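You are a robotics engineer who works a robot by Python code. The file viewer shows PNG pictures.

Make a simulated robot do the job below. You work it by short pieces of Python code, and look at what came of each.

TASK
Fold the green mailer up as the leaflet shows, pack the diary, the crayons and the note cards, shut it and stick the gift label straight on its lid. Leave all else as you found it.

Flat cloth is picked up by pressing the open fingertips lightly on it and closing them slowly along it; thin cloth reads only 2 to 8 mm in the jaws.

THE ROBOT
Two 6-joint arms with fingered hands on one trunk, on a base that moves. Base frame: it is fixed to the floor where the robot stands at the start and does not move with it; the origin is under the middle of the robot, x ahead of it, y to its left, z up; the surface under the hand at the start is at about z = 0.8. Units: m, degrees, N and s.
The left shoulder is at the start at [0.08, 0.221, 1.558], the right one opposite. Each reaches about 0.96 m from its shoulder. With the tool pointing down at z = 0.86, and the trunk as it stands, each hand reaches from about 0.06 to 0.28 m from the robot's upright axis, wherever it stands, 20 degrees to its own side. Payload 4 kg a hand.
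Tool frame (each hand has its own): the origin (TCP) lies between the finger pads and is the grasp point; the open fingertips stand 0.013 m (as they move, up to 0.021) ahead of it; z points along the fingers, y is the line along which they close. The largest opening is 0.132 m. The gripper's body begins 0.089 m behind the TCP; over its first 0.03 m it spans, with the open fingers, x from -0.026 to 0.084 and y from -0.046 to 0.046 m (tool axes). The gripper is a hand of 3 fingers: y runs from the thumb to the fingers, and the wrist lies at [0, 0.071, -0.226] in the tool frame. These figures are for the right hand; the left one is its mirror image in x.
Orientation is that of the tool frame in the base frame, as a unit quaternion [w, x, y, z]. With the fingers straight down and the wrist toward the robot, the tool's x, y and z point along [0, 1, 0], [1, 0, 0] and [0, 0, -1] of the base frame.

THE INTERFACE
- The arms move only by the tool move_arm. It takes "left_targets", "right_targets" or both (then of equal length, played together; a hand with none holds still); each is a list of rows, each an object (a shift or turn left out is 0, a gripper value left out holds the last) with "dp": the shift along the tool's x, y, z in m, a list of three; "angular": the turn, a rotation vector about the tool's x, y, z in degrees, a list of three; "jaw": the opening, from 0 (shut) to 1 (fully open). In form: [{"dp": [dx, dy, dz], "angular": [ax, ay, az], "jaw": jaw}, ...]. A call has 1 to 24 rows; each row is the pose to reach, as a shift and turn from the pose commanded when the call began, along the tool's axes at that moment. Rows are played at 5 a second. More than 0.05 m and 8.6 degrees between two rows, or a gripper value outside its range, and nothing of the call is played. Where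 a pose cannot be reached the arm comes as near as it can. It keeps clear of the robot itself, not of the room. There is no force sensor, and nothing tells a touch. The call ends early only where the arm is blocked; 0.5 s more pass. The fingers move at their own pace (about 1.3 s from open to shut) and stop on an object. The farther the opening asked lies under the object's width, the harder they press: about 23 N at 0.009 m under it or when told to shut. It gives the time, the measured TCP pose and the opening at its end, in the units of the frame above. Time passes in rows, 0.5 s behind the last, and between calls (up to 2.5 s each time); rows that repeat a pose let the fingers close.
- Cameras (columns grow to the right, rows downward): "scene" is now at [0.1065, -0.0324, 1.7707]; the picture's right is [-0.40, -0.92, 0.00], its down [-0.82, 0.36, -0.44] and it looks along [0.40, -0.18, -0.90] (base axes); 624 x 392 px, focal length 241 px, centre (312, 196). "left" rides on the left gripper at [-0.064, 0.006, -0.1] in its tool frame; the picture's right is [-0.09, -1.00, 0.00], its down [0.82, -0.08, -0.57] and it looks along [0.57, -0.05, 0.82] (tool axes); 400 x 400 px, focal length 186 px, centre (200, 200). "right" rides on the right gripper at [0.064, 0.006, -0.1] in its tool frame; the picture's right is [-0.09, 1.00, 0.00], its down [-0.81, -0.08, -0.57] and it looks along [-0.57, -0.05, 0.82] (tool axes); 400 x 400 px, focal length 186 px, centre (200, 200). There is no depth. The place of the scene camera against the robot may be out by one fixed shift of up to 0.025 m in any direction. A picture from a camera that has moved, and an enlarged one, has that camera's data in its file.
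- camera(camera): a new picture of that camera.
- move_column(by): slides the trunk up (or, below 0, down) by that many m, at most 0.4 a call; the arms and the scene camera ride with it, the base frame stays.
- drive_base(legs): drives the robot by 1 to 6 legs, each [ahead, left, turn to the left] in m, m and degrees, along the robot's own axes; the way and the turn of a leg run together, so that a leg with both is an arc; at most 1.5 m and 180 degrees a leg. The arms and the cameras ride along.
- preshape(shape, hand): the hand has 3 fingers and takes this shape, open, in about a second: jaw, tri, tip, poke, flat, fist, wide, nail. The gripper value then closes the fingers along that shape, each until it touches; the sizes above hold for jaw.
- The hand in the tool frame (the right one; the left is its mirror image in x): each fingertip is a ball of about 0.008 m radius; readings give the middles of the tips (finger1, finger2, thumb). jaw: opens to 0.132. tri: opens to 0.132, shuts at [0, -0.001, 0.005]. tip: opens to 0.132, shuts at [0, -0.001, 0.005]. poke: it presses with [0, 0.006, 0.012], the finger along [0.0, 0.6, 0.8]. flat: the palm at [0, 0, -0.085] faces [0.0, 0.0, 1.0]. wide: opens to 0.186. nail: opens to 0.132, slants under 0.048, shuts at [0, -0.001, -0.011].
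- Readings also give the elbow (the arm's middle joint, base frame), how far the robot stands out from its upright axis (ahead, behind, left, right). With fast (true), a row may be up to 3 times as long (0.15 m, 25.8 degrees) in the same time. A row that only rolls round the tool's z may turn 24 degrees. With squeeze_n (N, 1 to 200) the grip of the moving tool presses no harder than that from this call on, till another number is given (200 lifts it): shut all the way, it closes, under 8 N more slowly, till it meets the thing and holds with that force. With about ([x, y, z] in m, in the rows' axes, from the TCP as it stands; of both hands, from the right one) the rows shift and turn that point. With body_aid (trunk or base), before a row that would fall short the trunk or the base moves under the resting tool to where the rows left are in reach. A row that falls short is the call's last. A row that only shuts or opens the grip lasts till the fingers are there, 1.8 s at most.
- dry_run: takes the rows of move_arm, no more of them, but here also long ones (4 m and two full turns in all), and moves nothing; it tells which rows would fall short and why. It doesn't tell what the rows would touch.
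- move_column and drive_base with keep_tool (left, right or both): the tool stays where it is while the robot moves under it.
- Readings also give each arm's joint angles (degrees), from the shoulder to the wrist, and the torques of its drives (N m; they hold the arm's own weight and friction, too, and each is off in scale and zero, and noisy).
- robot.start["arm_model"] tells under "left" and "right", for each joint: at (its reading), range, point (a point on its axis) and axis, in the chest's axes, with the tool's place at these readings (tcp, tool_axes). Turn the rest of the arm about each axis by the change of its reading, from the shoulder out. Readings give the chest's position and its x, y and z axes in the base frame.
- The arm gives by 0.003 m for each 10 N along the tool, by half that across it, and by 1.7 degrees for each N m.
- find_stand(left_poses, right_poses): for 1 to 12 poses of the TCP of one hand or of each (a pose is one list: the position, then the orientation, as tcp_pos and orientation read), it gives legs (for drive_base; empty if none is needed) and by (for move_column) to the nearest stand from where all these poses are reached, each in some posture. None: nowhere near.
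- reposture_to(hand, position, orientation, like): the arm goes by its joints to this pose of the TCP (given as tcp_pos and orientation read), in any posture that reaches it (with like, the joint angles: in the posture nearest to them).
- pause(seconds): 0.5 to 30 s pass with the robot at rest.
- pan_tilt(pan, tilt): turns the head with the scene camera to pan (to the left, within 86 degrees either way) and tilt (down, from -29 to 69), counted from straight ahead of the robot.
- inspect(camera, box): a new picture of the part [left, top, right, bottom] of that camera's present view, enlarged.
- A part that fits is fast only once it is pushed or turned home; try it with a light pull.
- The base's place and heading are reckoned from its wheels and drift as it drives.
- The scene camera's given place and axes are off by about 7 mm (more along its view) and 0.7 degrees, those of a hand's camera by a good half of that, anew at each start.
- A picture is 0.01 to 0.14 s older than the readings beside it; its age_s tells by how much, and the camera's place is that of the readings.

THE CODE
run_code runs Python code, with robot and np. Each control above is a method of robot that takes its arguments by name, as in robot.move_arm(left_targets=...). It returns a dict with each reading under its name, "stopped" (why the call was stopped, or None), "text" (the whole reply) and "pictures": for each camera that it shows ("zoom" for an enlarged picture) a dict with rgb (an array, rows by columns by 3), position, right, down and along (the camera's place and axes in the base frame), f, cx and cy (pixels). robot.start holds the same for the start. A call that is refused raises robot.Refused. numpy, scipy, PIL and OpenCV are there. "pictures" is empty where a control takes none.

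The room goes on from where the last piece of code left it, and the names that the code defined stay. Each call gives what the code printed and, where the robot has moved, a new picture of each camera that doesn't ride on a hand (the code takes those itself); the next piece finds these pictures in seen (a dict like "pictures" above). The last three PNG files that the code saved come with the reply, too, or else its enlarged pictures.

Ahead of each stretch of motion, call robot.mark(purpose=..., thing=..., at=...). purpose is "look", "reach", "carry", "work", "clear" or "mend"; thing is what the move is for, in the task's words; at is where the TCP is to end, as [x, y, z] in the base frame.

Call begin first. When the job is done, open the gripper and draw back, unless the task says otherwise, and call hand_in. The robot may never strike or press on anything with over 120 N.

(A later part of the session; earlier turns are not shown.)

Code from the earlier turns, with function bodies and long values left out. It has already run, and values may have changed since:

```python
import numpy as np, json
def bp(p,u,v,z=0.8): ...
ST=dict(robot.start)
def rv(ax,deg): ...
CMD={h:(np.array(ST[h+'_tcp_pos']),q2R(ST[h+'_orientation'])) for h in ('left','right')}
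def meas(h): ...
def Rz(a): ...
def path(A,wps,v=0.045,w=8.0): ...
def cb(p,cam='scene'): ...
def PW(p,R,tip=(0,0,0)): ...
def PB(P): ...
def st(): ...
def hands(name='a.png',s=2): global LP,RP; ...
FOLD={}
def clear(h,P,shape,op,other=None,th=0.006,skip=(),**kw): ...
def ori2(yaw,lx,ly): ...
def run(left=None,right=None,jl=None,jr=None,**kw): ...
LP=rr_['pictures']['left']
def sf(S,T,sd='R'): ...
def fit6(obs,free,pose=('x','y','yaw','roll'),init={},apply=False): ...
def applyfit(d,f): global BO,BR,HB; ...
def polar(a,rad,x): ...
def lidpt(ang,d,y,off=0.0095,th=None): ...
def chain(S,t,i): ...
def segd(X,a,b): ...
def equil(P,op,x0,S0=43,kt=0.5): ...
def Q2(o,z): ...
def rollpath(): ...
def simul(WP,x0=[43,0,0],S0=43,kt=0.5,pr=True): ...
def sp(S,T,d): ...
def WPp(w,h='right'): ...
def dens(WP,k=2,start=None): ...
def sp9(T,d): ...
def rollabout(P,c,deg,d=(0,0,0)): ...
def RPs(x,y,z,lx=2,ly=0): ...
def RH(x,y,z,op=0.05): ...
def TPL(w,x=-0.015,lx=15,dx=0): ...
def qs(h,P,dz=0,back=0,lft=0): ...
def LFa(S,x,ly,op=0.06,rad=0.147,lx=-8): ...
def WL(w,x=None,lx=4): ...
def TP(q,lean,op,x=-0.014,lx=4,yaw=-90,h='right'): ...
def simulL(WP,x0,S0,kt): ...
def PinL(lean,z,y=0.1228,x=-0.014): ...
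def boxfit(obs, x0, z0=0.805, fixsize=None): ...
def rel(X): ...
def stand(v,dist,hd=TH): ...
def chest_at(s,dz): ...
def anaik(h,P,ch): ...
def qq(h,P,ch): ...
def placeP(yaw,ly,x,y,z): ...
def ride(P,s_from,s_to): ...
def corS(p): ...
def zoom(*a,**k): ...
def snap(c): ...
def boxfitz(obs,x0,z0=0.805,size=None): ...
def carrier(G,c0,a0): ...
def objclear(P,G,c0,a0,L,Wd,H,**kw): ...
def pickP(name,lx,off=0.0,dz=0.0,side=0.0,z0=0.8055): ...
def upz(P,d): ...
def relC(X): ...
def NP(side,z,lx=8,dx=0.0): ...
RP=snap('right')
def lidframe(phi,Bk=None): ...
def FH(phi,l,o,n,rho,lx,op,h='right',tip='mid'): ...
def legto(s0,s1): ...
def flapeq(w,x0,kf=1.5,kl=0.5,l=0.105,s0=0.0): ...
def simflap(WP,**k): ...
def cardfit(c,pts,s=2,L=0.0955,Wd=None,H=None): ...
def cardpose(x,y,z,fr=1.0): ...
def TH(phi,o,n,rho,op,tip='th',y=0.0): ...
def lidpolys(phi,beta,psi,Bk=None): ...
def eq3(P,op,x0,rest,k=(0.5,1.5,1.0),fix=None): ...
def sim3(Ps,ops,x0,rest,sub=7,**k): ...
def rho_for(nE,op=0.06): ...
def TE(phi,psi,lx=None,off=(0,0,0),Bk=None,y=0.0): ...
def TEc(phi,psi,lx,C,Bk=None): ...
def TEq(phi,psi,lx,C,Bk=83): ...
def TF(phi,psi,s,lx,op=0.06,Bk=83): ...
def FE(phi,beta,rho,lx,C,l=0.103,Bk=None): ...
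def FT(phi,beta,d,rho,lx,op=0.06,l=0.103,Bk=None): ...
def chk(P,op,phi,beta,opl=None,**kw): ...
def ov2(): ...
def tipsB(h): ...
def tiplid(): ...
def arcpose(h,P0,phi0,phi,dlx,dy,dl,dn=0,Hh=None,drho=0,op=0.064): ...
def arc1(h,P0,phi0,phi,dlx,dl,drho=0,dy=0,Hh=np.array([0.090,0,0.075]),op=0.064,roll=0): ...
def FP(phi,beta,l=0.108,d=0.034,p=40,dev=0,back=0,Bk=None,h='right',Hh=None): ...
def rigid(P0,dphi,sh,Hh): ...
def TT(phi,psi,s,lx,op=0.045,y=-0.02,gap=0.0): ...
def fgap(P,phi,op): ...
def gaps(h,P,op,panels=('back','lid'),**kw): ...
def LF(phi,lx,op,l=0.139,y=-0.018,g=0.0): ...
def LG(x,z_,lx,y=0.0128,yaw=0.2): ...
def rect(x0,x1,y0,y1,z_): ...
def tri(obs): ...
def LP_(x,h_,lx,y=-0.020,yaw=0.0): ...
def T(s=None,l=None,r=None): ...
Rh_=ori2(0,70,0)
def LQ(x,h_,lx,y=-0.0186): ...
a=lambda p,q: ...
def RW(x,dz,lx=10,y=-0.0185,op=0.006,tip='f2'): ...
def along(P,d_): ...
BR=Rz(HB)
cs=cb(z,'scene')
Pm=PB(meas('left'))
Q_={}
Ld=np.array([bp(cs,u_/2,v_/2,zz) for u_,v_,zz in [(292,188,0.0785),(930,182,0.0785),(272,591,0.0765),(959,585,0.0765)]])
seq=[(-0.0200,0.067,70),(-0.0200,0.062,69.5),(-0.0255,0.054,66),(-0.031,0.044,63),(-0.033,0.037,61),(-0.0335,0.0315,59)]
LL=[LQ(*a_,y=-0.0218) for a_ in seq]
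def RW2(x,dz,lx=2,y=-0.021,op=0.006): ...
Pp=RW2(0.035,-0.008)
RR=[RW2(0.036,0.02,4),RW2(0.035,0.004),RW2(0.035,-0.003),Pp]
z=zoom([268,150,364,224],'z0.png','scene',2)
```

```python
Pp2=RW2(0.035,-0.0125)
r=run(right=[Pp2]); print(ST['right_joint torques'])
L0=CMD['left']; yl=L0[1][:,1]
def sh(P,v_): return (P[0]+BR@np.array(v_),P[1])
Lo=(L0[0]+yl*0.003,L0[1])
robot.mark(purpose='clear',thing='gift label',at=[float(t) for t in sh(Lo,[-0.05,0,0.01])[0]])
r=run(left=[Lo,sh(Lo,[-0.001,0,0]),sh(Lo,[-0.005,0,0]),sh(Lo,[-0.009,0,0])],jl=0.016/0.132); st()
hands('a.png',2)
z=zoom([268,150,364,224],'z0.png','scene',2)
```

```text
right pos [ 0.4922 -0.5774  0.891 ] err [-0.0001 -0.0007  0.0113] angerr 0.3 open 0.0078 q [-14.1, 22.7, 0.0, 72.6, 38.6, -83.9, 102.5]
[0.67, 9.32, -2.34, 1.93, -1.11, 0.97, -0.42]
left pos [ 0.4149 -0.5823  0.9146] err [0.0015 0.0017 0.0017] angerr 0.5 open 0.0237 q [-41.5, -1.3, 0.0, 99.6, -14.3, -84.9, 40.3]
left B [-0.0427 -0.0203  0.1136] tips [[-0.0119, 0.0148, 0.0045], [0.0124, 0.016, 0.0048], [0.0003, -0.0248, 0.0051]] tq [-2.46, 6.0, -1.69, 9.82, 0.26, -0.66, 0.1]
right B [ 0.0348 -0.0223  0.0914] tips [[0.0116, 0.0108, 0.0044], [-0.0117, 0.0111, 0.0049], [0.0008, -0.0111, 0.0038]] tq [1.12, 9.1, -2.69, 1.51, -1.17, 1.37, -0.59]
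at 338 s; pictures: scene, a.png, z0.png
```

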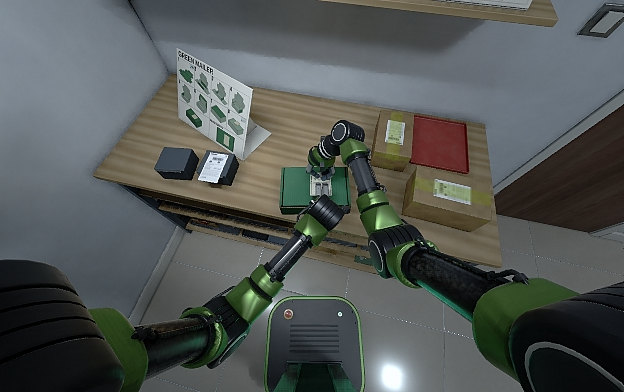

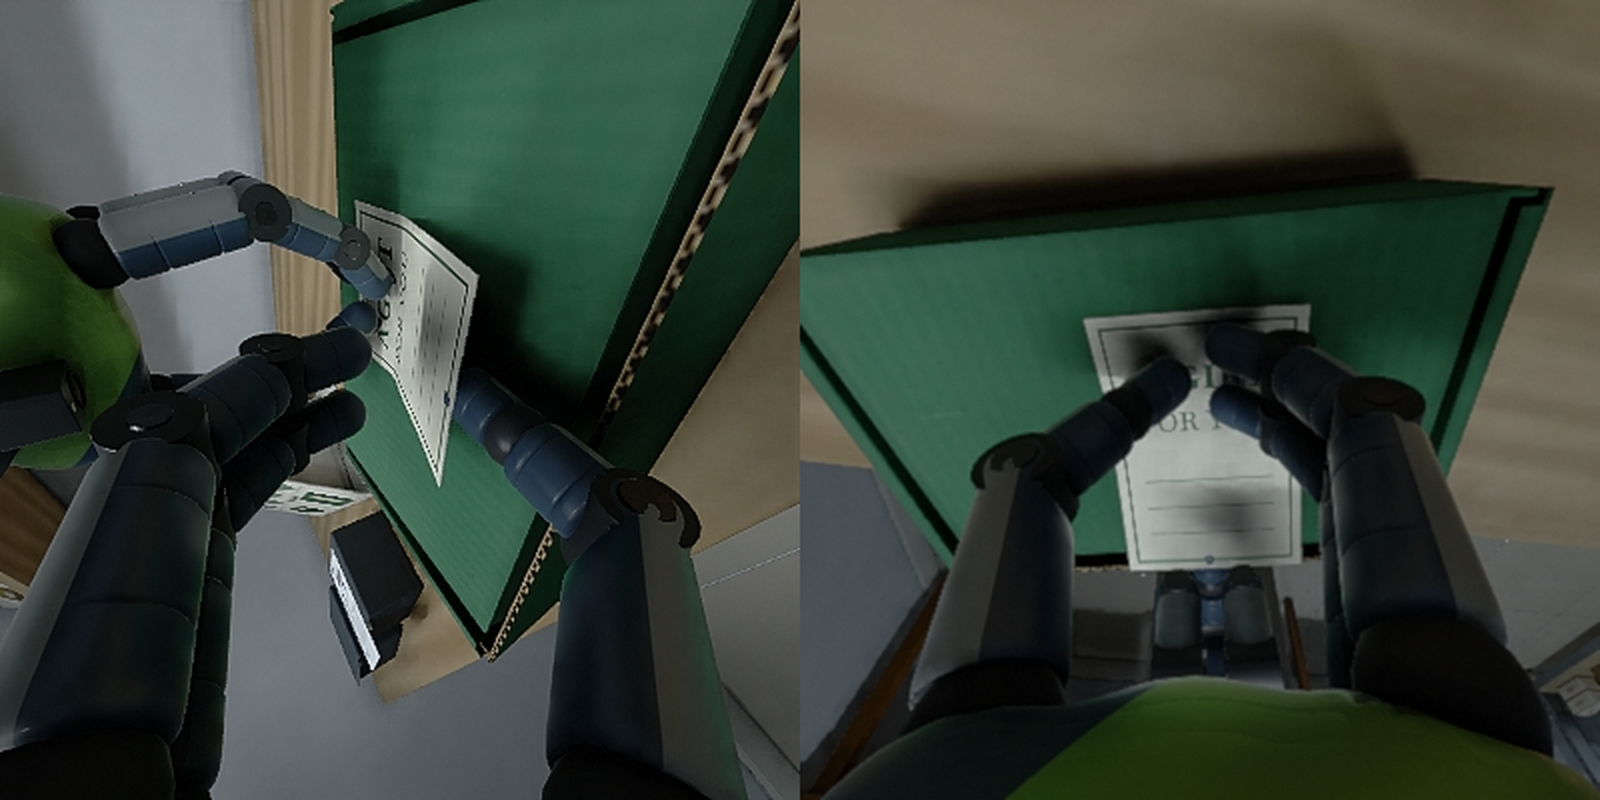

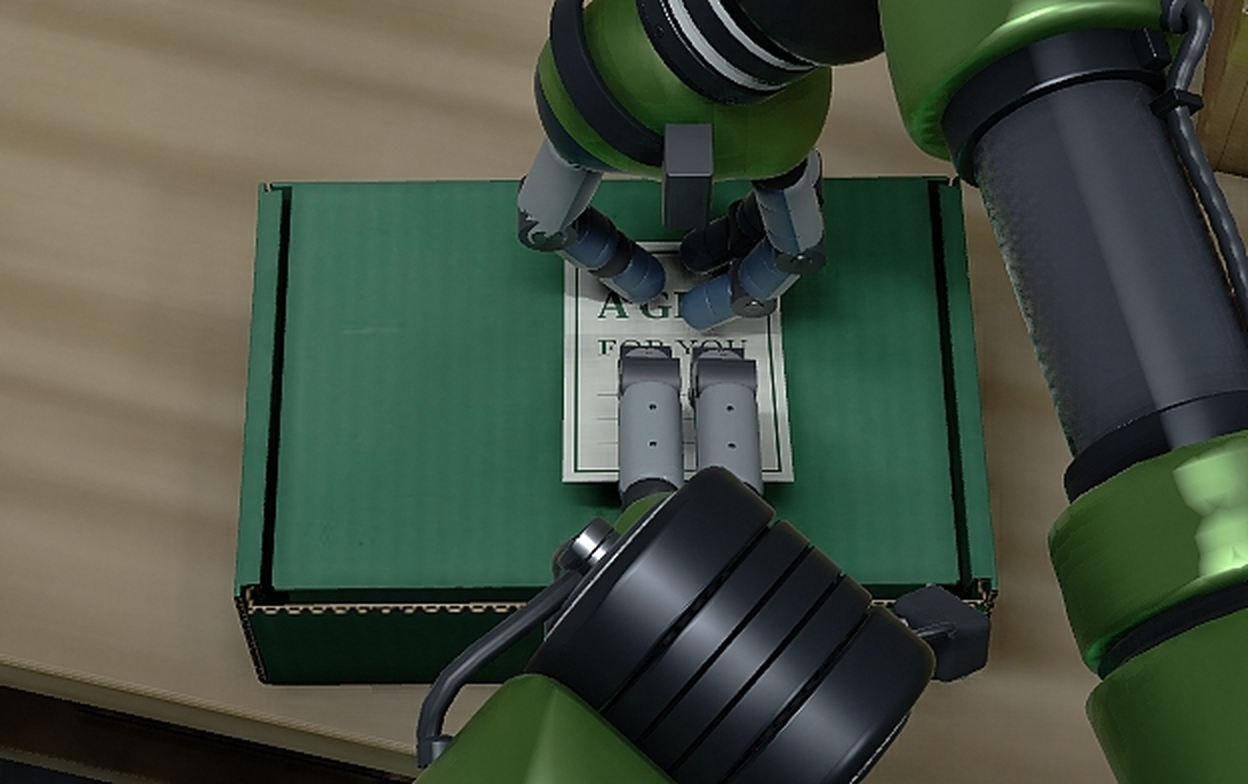

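```python
r=run(left=[sh(Lo,[-0.013,0,0]),sh(Lo,[-0.018,0,0.0005]),sh(Lo,[-0.024,0,0.001])]); st()
hands('a.png',2)
z=zoom([268,150,364,224],'z0.png','scene',2)
```

```text
left pos [ 0.3966 -0.5831  0.9163] err [-0.0018  0.0021  0.0024] angerr 0.1 open 0.0172 q [-43.5, -3.3, 0.0, 102.1, -14.5, -86.2, 41.9]
left B [-0.061  -0.0197  0.1153] tips [[-0.0124, 0.0163, 0.0053], [0.0124, 0.016, 0.0048], [-0.0001, -0.0169, 0.0046]] tq [0.02, 7.68, -1.18, 9.0, -0.32, 0.24, 0.12]
right B [ 0.0355 -0.0221  0.0908] tips [[0.0116, 0.0108, 0.0044], [-0.0123, 0.01, 0.0048], [-0.0002, -0.0121, 0.0037]] tq [-0.18, 6.96, -2.66, 1.63, -0.52, 0.34, -0.17]
at 340 s; pictures: scene, a.png, z0.png
```

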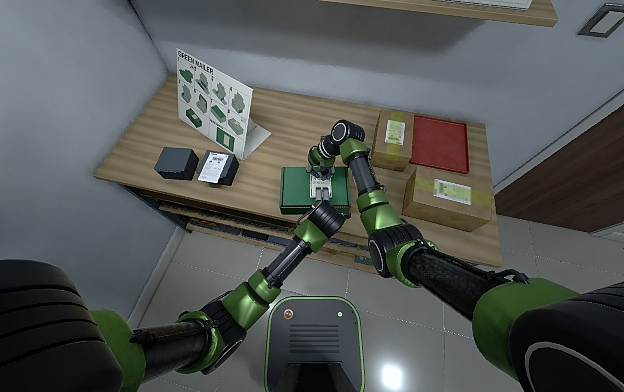

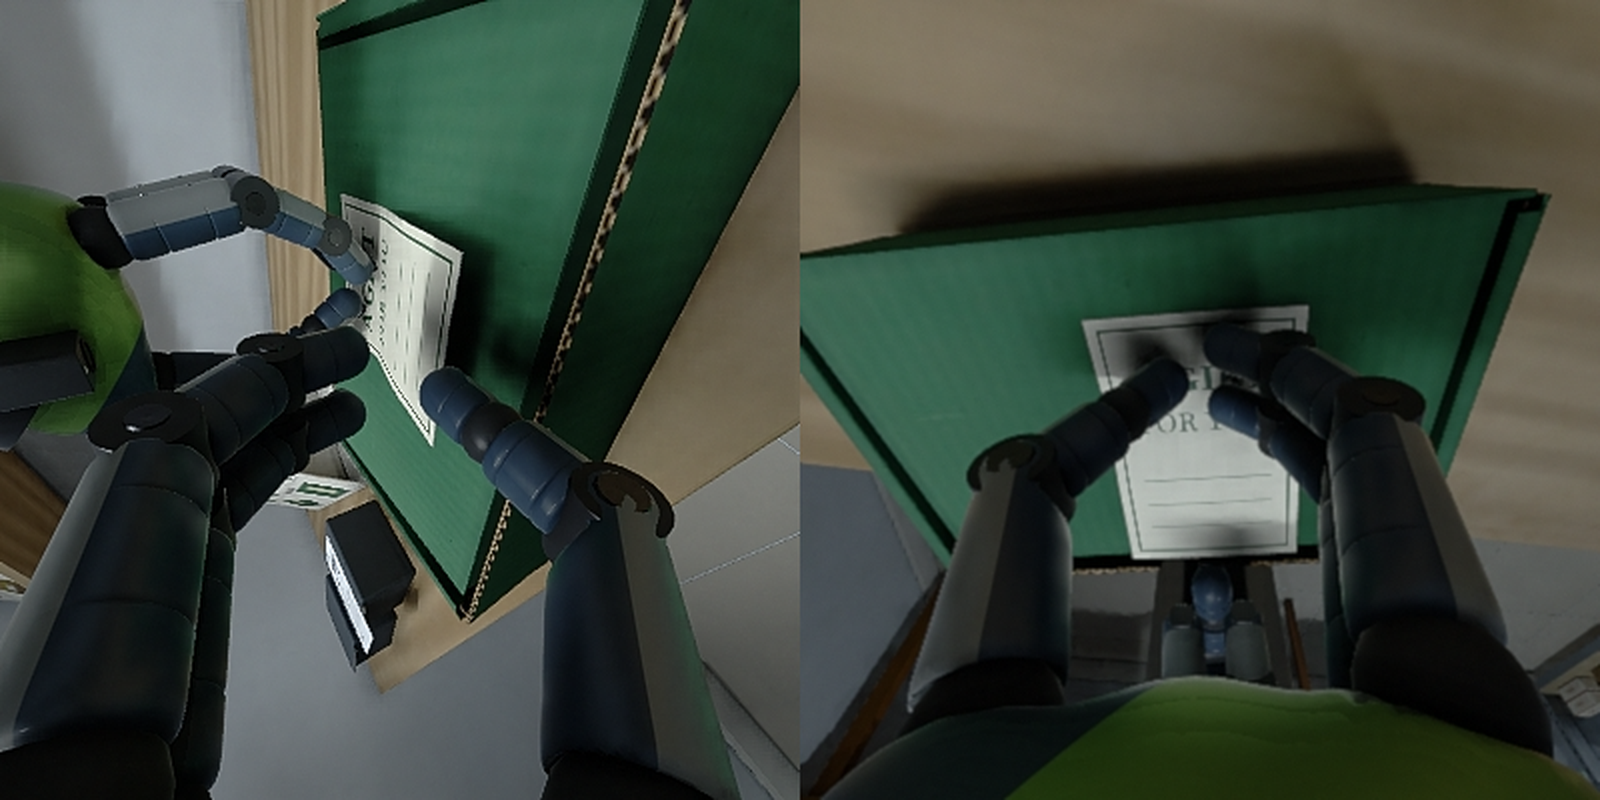

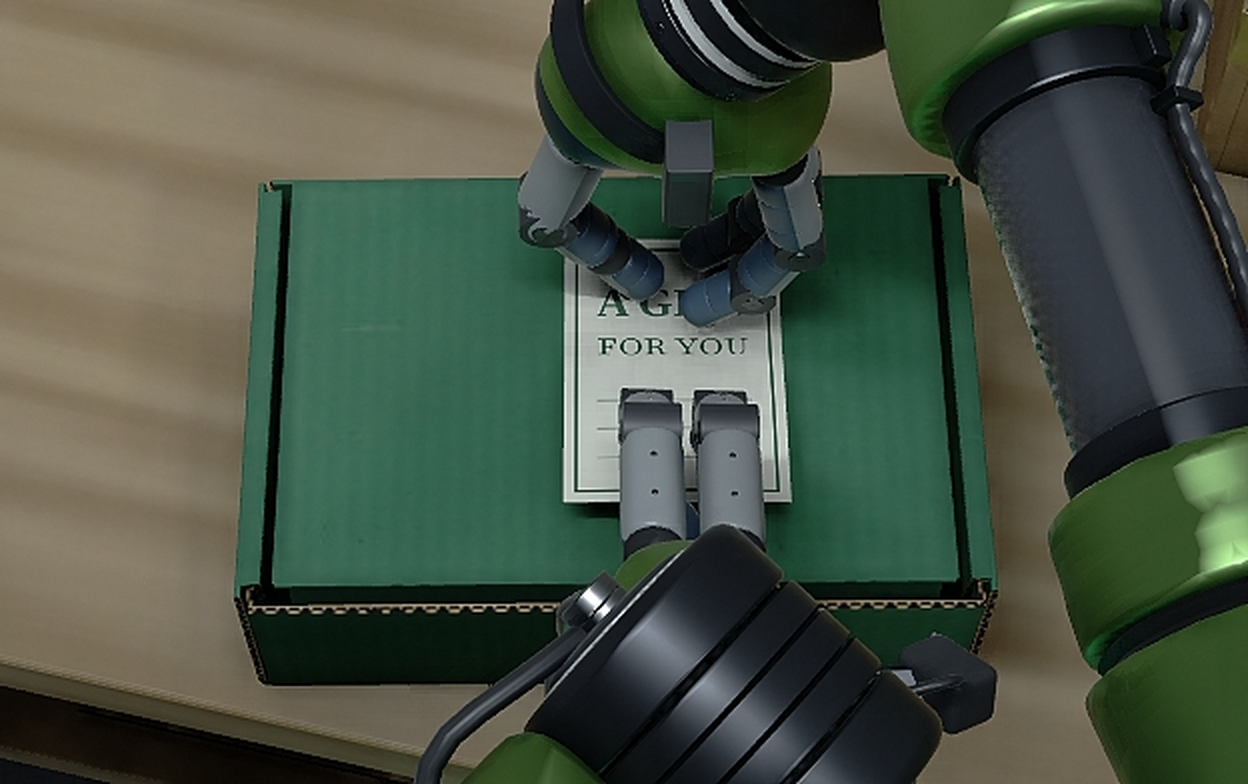

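```python
Lpark=PW([-0.085,0.20,0.19],ori2(10,52,5))
LL=path(CMD['left'],[PW([-0.085,0.005,0.145],ori2(0,57,0)),PW([-0.09,0.10,0.18],ori2(5,54,2)),Lpark],v=0.042)
xs=[0.035,0.035,0.035,0.028,0.018,0.008]
RR=[RW2(x,-0.0105) for x in xs]; RR+=[RR[-1]]*(len(LL)-len(RR))
for P,Q in zip(LL,RR): print(np.round(PB(P)[0],3),qs('left',P),clear('left',P,'jaw',0.04,th=0.008,other=('right',Q,'jaw',0.006)))
robot.mark(purpose='work',thing='gift label',at=[float(t) for t in RW2(-0.036,0)[0]])
r=run(left=LL,right=RR,jl=[0.016/0.132]*2+[0.06/0.132]*(len(LL)-2)); st()
hands('a.png',2)
z=zoom([268,150,364,224],'z0.png','scene',2)
```

```text
[-0.072 -0.008  0.129] [-5, 106, -89, 41] ['HAND f2mid-block 36']
[-0.085  0.005  0.145] [-7, 112, -92, 40] []
[-0.087  0.037  0.157] [-10, 117, -93, 36] []
[-0.088  0.068  0.168] [-13, 122, -95, 31] []
[-0.09  0.1   0.18] [-14, 126, -97, 26] []
[-0.088  0.133  0.183] [-16, 127, -97, 19] []
[-0.087  0.167  0.187] [-16, 129, -99, 12] []
[-0.085  0.2    0.19 ] [-16, 129, -102, 5] []
left pos [ 0.3526 -0.3673  0.9922] err [-0.0024 -0.0012  0.0012] angerr 0.2 open 0.0596 q [1.6, -17.0, 0.0, 130.4, 10.7, -101.2, 5.3]
right pos [ 0.4678 -0.5767  0.8885] err [0.0024 0.0022 0.0068] angerr 0.1 open 0.0062 q [-14.9, 18.4, 0.0, 78.8, 38.2, -84.8, 104.3]
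left B [-0.0875  0.199   0.1912] tips [[-0.0126, 0.0375, 0.0044], [0.0122, 0.0381, 0.0046], [0.0006, -0.0394, 0.004]] tq [-0.62, 2.49, -1.36, 8.28, 0.21, 0.26, 0.08]
right B [ 0.0104 -0.019   0.0875] tips [[0.0125, 0.0061, 0.0032], [-0.0124, 0.0069, 0.0033], [0.0004, -0.0072, 0.0023]] tq [1.03, 12.03, -3.06, 6.19, -0.22, -0.1, 0.04]
at 343 s; pictures: scene, a.png, z0.png
```

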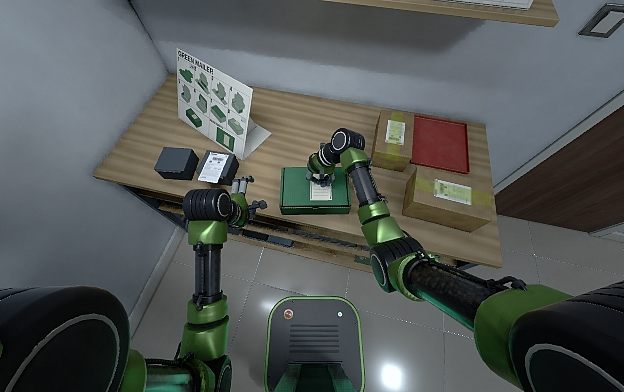

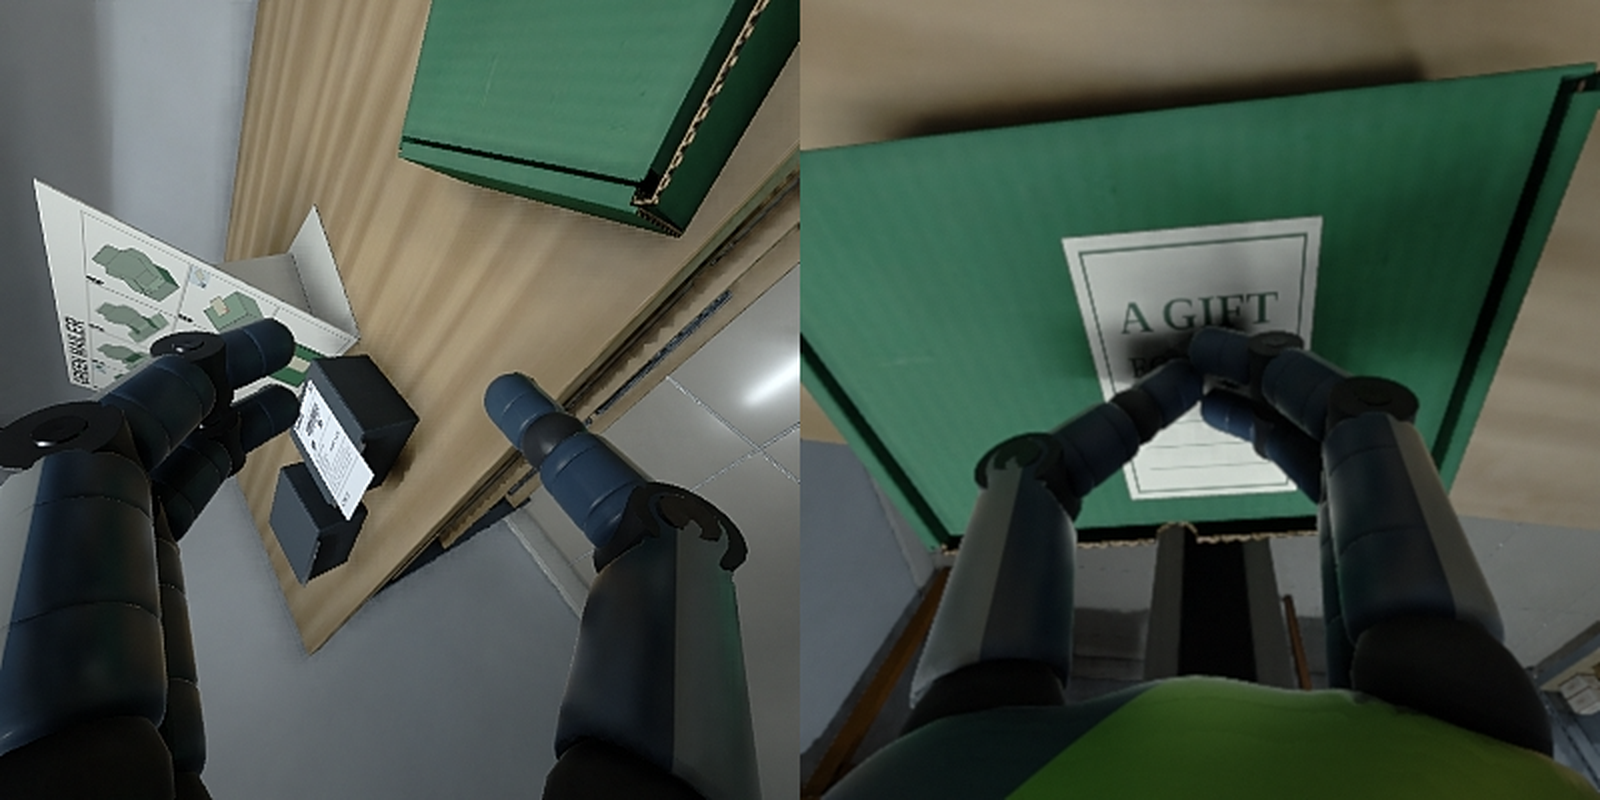

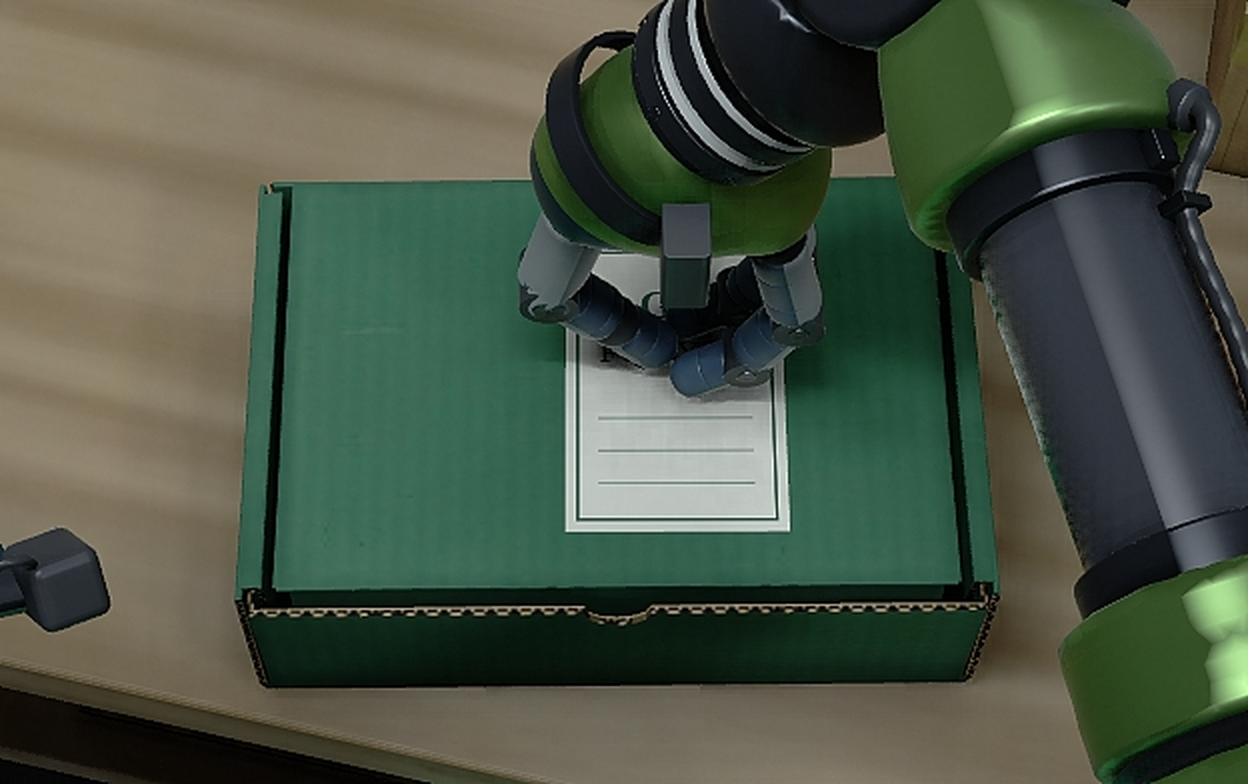

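```python
RR=[RW2(x,-0.0115,y=-0.0225) for x in (-0.004,-0.016,-0.028,-0.040)]
r=run(right=RR); st()
z1=zoom([268,150,364,224],'b.png','scene',2)
xs=[-0.040,-0.038,-0.026,-0.012,0.002,0.016,0.030,0.043]
RR=[RW2(x,-0.0105+0.002*(x+0.04)/0.083,y=-0.022) for x in xs]
robot.mark(purpose='work',thing='gift label',at=[float(t) for t in RR[-1][0]])
r=run(right=RR,jr=0.038/0.132); st()
hands('a.png',2)
z=zoom([268,146,364,220],'z0.png','scene',2)
```

```text
right pos [ 0.4219 -0.5849  0.888 ] err [ 0.0043 -0.0007  0.0073] angerr 0.4 open 0.006 q [-16.0, 10.8, 0.0, 89.1, 37.8, -86.0, 106.7]
left B [-0.0875  0.1991  0.191 ] tips [[-0.0126, 0.0375, 0.0044], [0.0122, 0.0381, 0.0046], [0.0006, -0.0394, 0.004]] tq [-0.82, 3.62, -1.93, 8.99, 0.18, 0.26, 0.14]
right B [-0.036  -0.0235  0.087 ] tips [[0.0117, 0.0077, 0.0033], [-0.0122, 0.0081, 0.0045], [-0.0005, -0.0083, 0.0026]] tq [-0.04, 6.64, -2.44, 4.47, -0.19, -0.95, 0.41]
right pos [ 0.502  -0.5744  0.8918] err [0.0017 0.0027 0.0081] angerr 0.1 open 0.042 q [-13.9, 24.2, 0.0, 70.4, 38.6, -83.5, 102.0]
left B [-0.088   0.1995  0.1911] tips [[-0.0126, 0.0375, 0.0044], [0.0122, 0.0381, 0.0046], [0.0006, -0.0394, 0.004]] tq [-0.37, 3.23, -1.11, 8.89, 0.23, 0.27, 0.17]
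right B [ 0.0447 -0.0195  0.0908] tips [[0.0121, 0.0293, 0.0055], [-0.0122, 0.0305, 0.0046], [-0.0008, -0.029, 0.0037]] tq [2.23, 11.29, -2.62, 3.61, -1.22, 0.28, -0.27]
at 347 s; pictures: scene, b.png, a.png, z0.png
```

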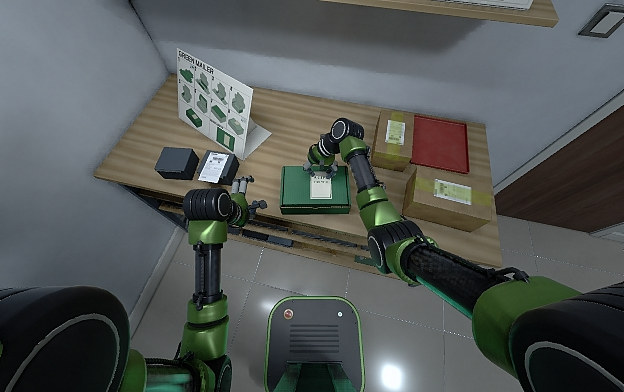

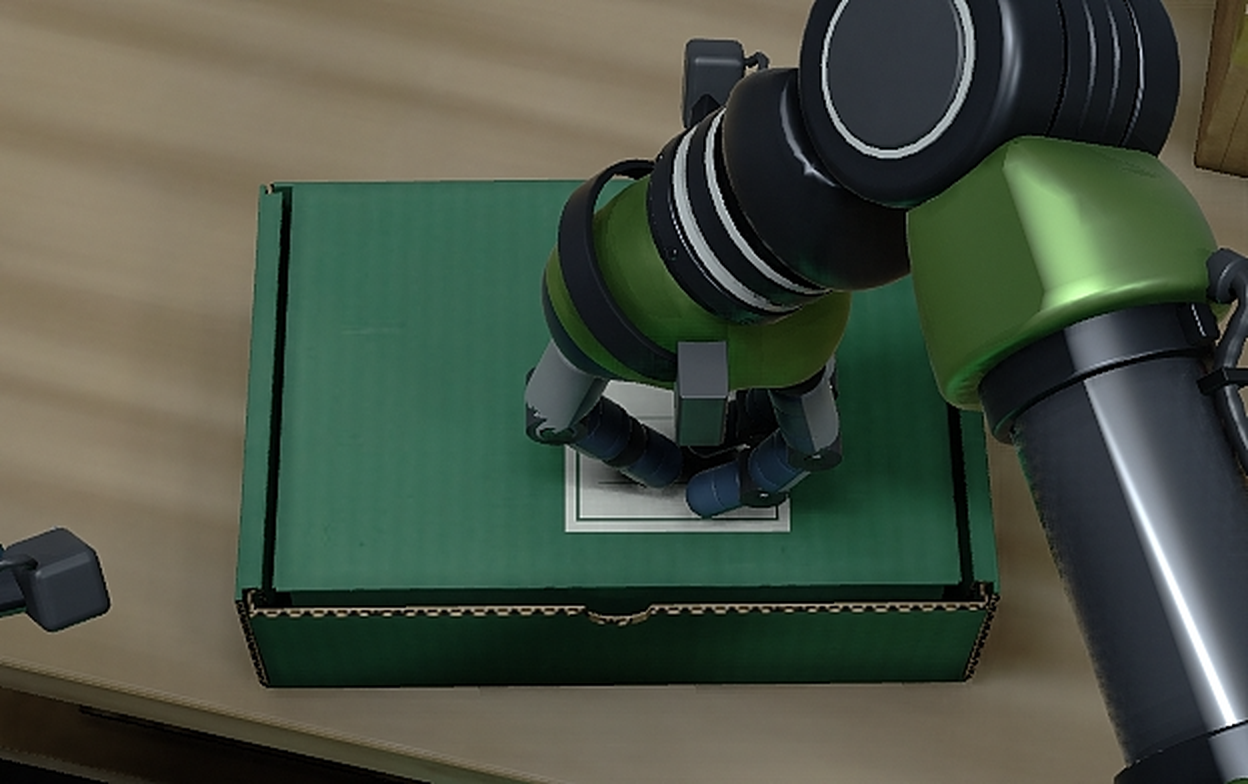

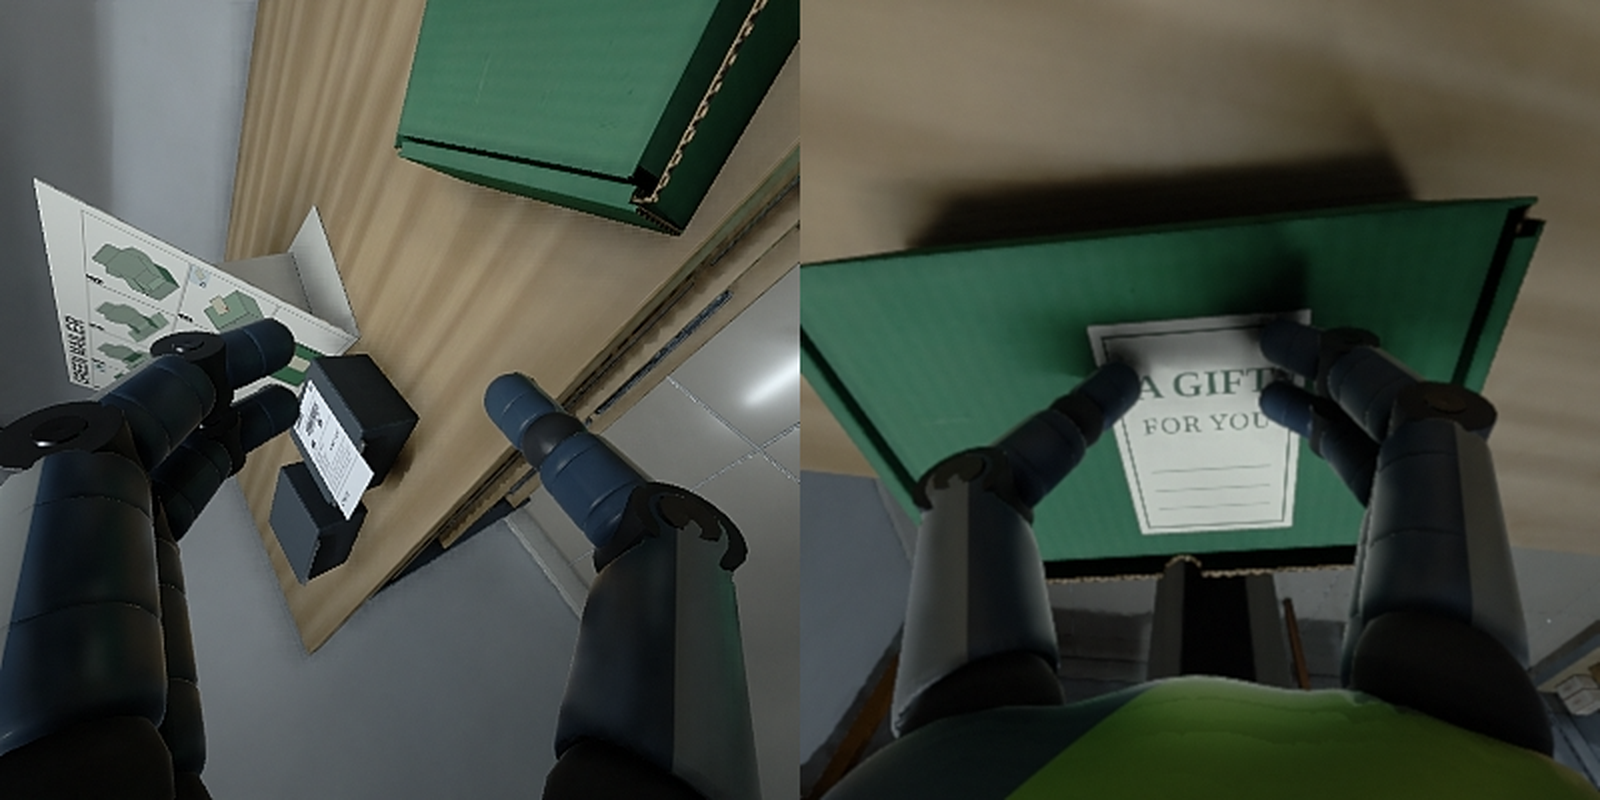

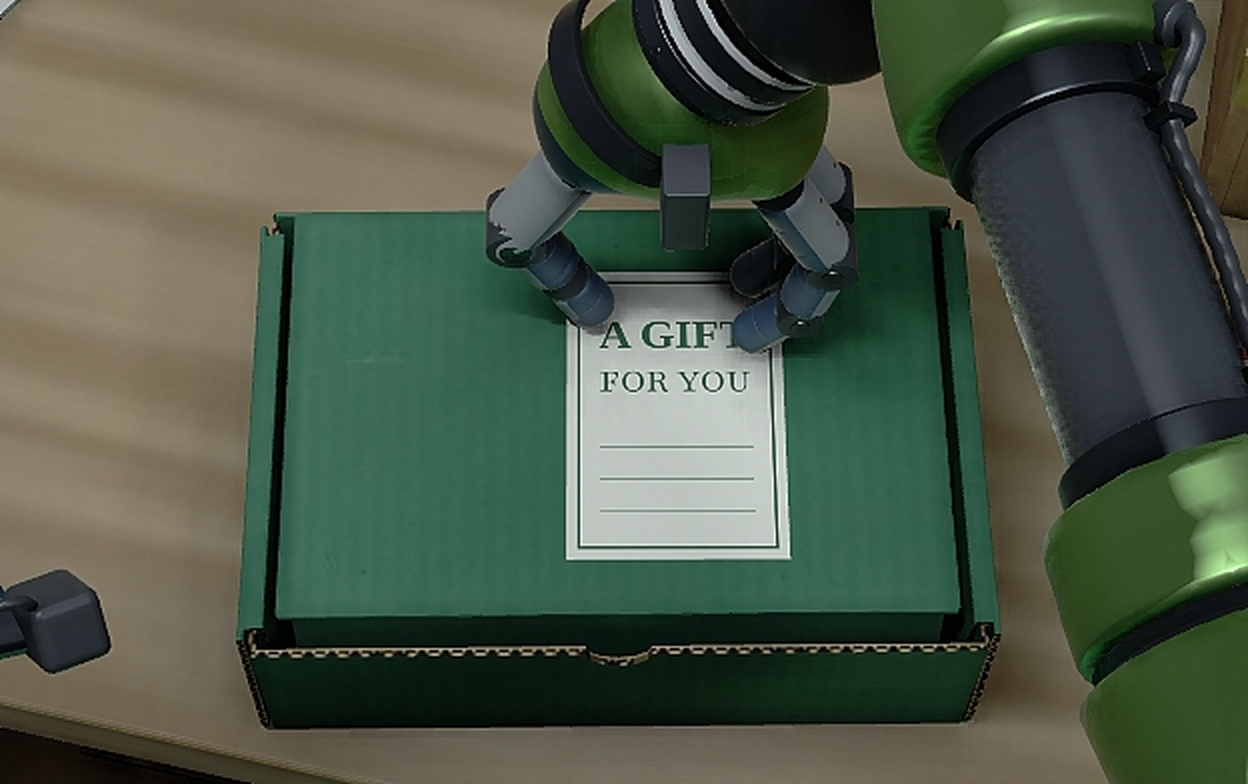

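```python
RR=[RW2(x,-0.0125,y=-0.022) for x in (0.039,0.031,0.023)]
robot.mark(purpose='mend',thing='lid of the mailer',at=[float(t) for t in RR[-1][0]])
r=run(right=RR); st()
hands('a.png',2)
z=zoom([268,146,364,220],'z0.png','scene',2)
```

```text
STOP/DEV None time_s: 347.9
left_tcp_pos: [0.3525, -0.3672, 0.9921]
left_orientation: [0.352, 0.565, 0.697, 0.267]
left_opening: 0.0596
left_shape: jaw
left_fingertips: [[-0.0126, 0.0375, 0.0044], [0.0122, 0.0381, 0.0046], [0.0006, -0.0394, 0.004]]
left_joint angles: [1.6, -17.0, 0.0, 130.3, 10.7, -101.1, 5.3]
left_joint torques: [-0.93, 2.76, -1.02, 8.63, 0.25, 0.17, 0.12]
left_elbow: [-0.1133, -0.382, 1.0856]
right_tcp_pos: [0.4861, -0.5768, 0.8909]
right_orientation: [0.001, 0.999, 0.041, 0.022]
right_opening: 0.0423
right_shape: jaw
right_fingertips: [[0.0121, 0.0304, 0.0068], [-0.0122, 0.0305, 0.0046], [0.0004, -0.031, 0.0038]]
right_joint angles: [-14.5, 21.1, 0.0, 75.1, 38.0, -84.0, 103.1]
right_joint torques: [-0.22, 1.71, -2.49, -0.32, -0.4, -1.49, 0.62]
right_elbow: [0.1557, -0.7575, 1.1167]
right joints allow a turn about the tool's z of: [60.0, -60.0]
trunk travel left (down, up): [-0.705, 0.135]
robot x, y, heading: [-0.1045, -0.5974, 4.3]
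stands out: [0.672, 0.29, 0.295, 0.308]
chest position: [-0.1024, -0.5967, 1.4519]
chest axes: [[0.9974, 0.0721, -0.0007], [-0.0721, 0.9974, -0.0004], [0.0007, 0.0004, 1.0]]
head pan, tilt: [-0.1, 62.0]
right pos [ 0.4861 -0.5768  0.8909] err [0.0057 0.0019 0.0112] angerr 0.6 open 0.0423 q [-14.5, 21.1, 0.0, 75.1, 38.0, -84.0, 103.1]
left B [-0.0876  0.1991  0.1911] tips [[-0.0126, 0.0375, 0.0044], [0.0122, 0.0381, 0.0046], [0.0006, -0.0394, 0.004]] tq [-0.93, 2.76, -1.02, 8.63, 0.25, 0.17, 0.12]
right B [ 0.0287 -0.0206  0.0899] tips [[0.0121, 0.0304, 0.0068], [-0.0122, 0.0305, 0.0046], [0.0004, -0.031, 0.0038]] tq [-0.22, 1.71, -2.49, -0.32, -0.4, -1.49, 0.62]
at 348 s; pictures: scene, a.png, z0.png
```

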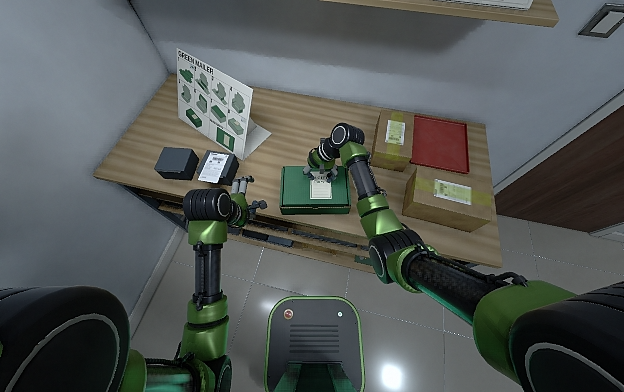

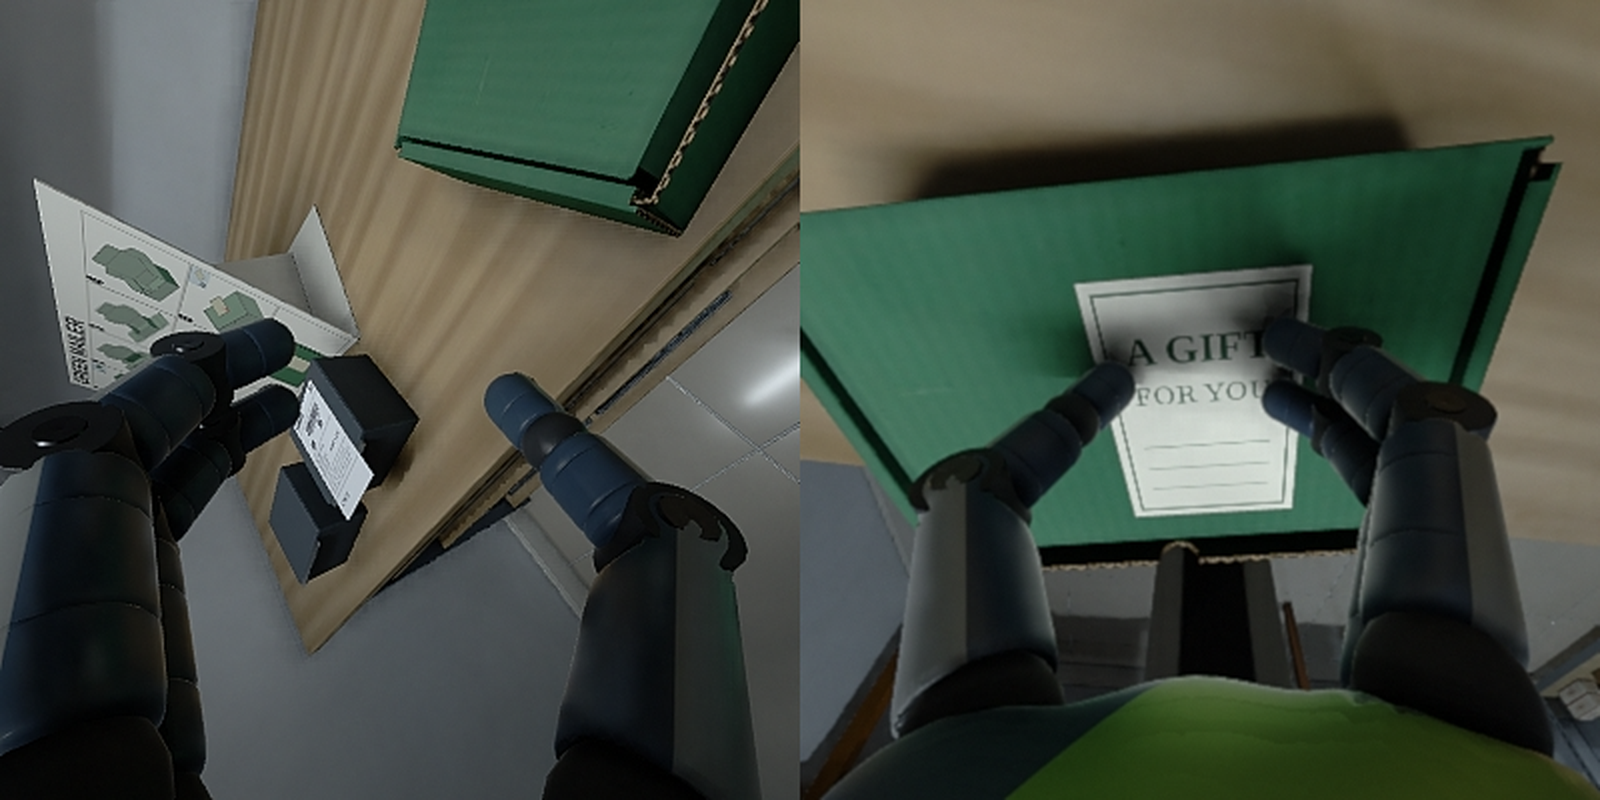

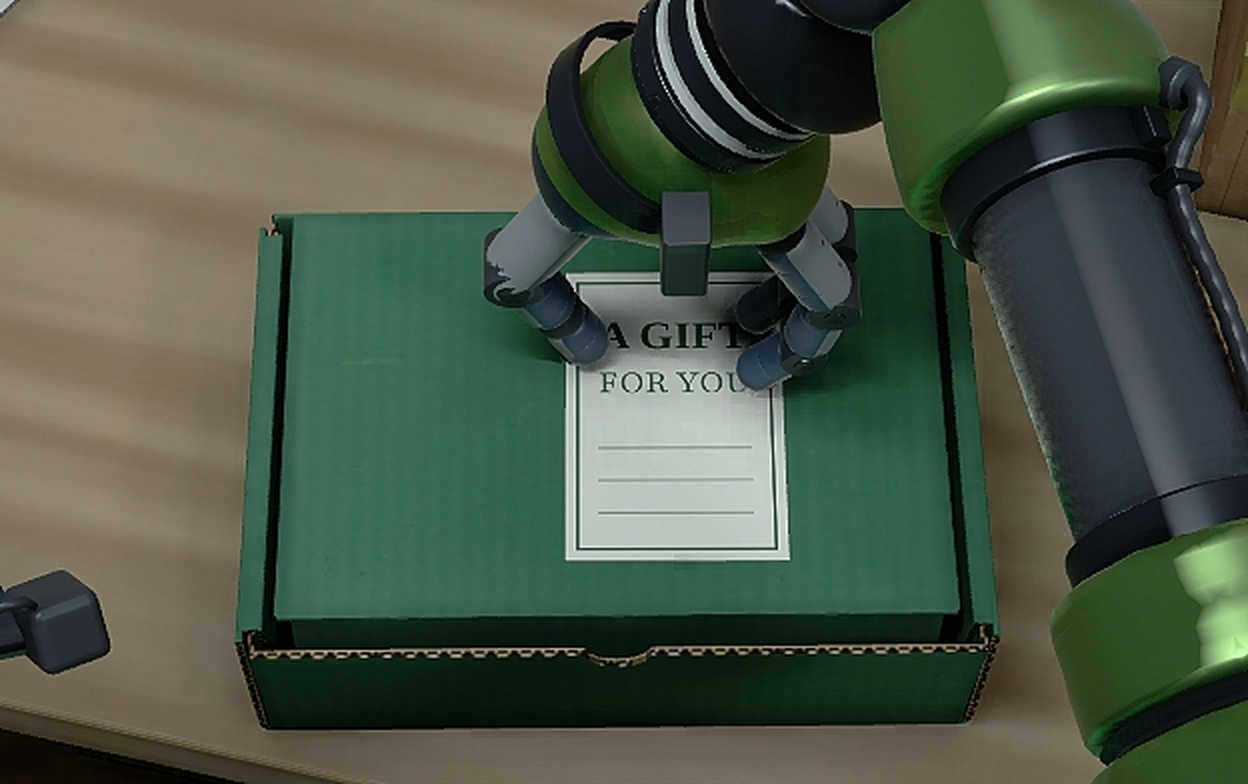

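```python
st()
hands('a.png',2)
zoom([268,146,364,220],'z0.png','scene',2)
```

```text
left B [-0.0876  0.1991  0.1911] tips [[-0.0126, 0.0375, 0.0044], [0.0122, 0.0381, 0.0046], [0.0006, -0.0394, 0.004]] tq [-0.93, 2.76, -1.02, 8.63, 0.25, 0.17, 0.12]
right B [ 0.0287 -0.0206  0.0899] tips [[0.0121, 0.0304, 0.0068], [-0.0122, 0.0305, 0.0046], [0.0004, -0.031, 0.0038]] tq [-0.22, 1.71, -2.49, -0.32, -0.4, -1.49, 0.62]
at 348 s; pictures: a.png, z0.png
```

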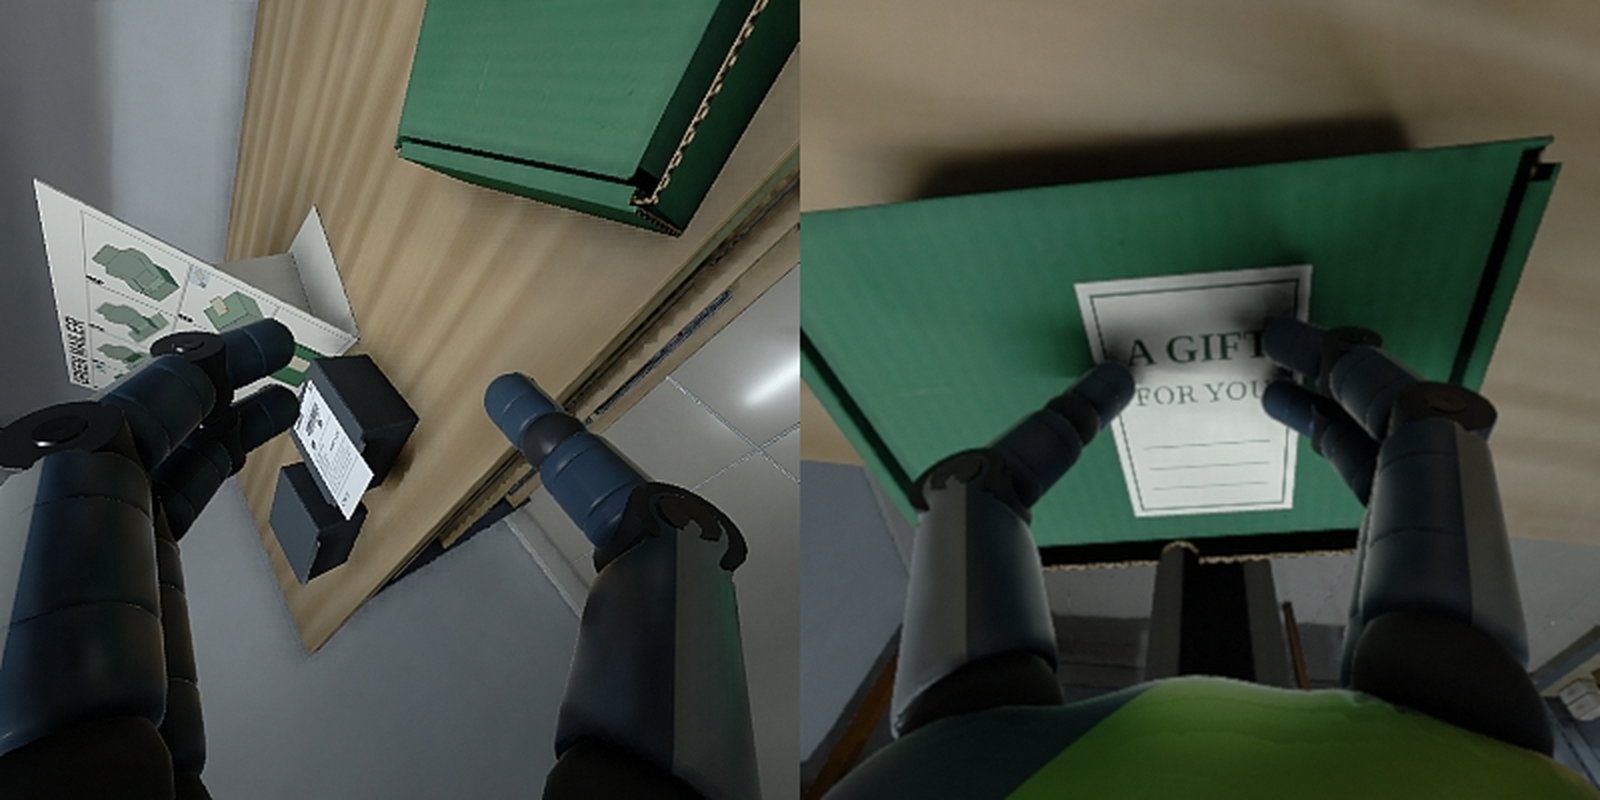

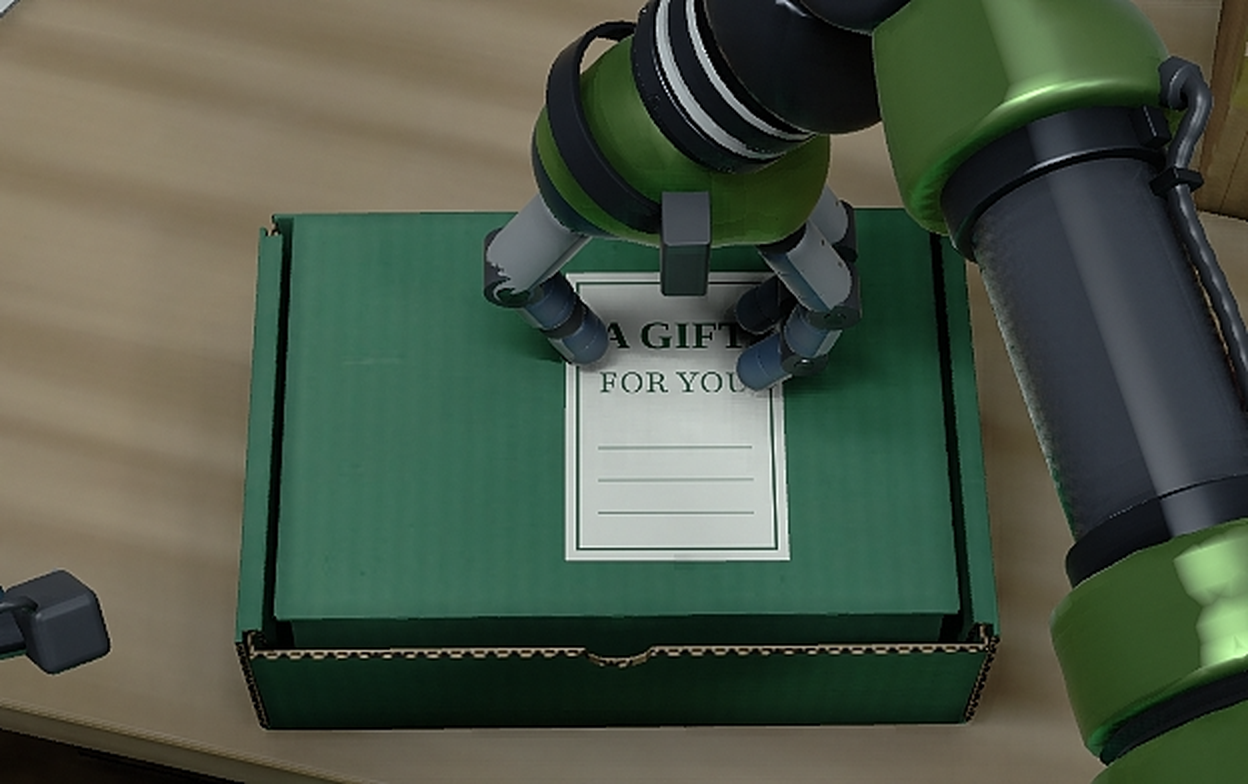

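```python
print(FOLD)
FOLD['Bk']=84.5
print(FOLD)
```

```text
{'F': np.float64(86.52923810589408), 'eFR': 90, 'eFL': 90, 'Bk': np.float64(88.47188144792023), 'lid': np.float64(92.26389579875739), 'dR': 89, 'eBR': 90, 'eBL': 90, 'tuck': 88, 'dL': 89, 'sR': np.float64(89.73431277704857), 'tR': 90, 'iR': 90, 'sL': 90, 'tL': 90, 'iL': 90}
{'F': np.float64(86.52923810589408), 'eFR': 90, 'eFL': 90, 'Bk': 84.5, 'lid': np.float64(92.26389579875739), 'dR': 89, 'eBR': 90, 'eBL': 90, 'tuck': 88, 'dL': 89, 'sR': np.float64(89.73431277704857), 'tR': 90, 'iR': 90, 'sL': 90, 'tL': 90, 'iL': 90}
at 348 s; pictures: none, as the robot has not moved
```

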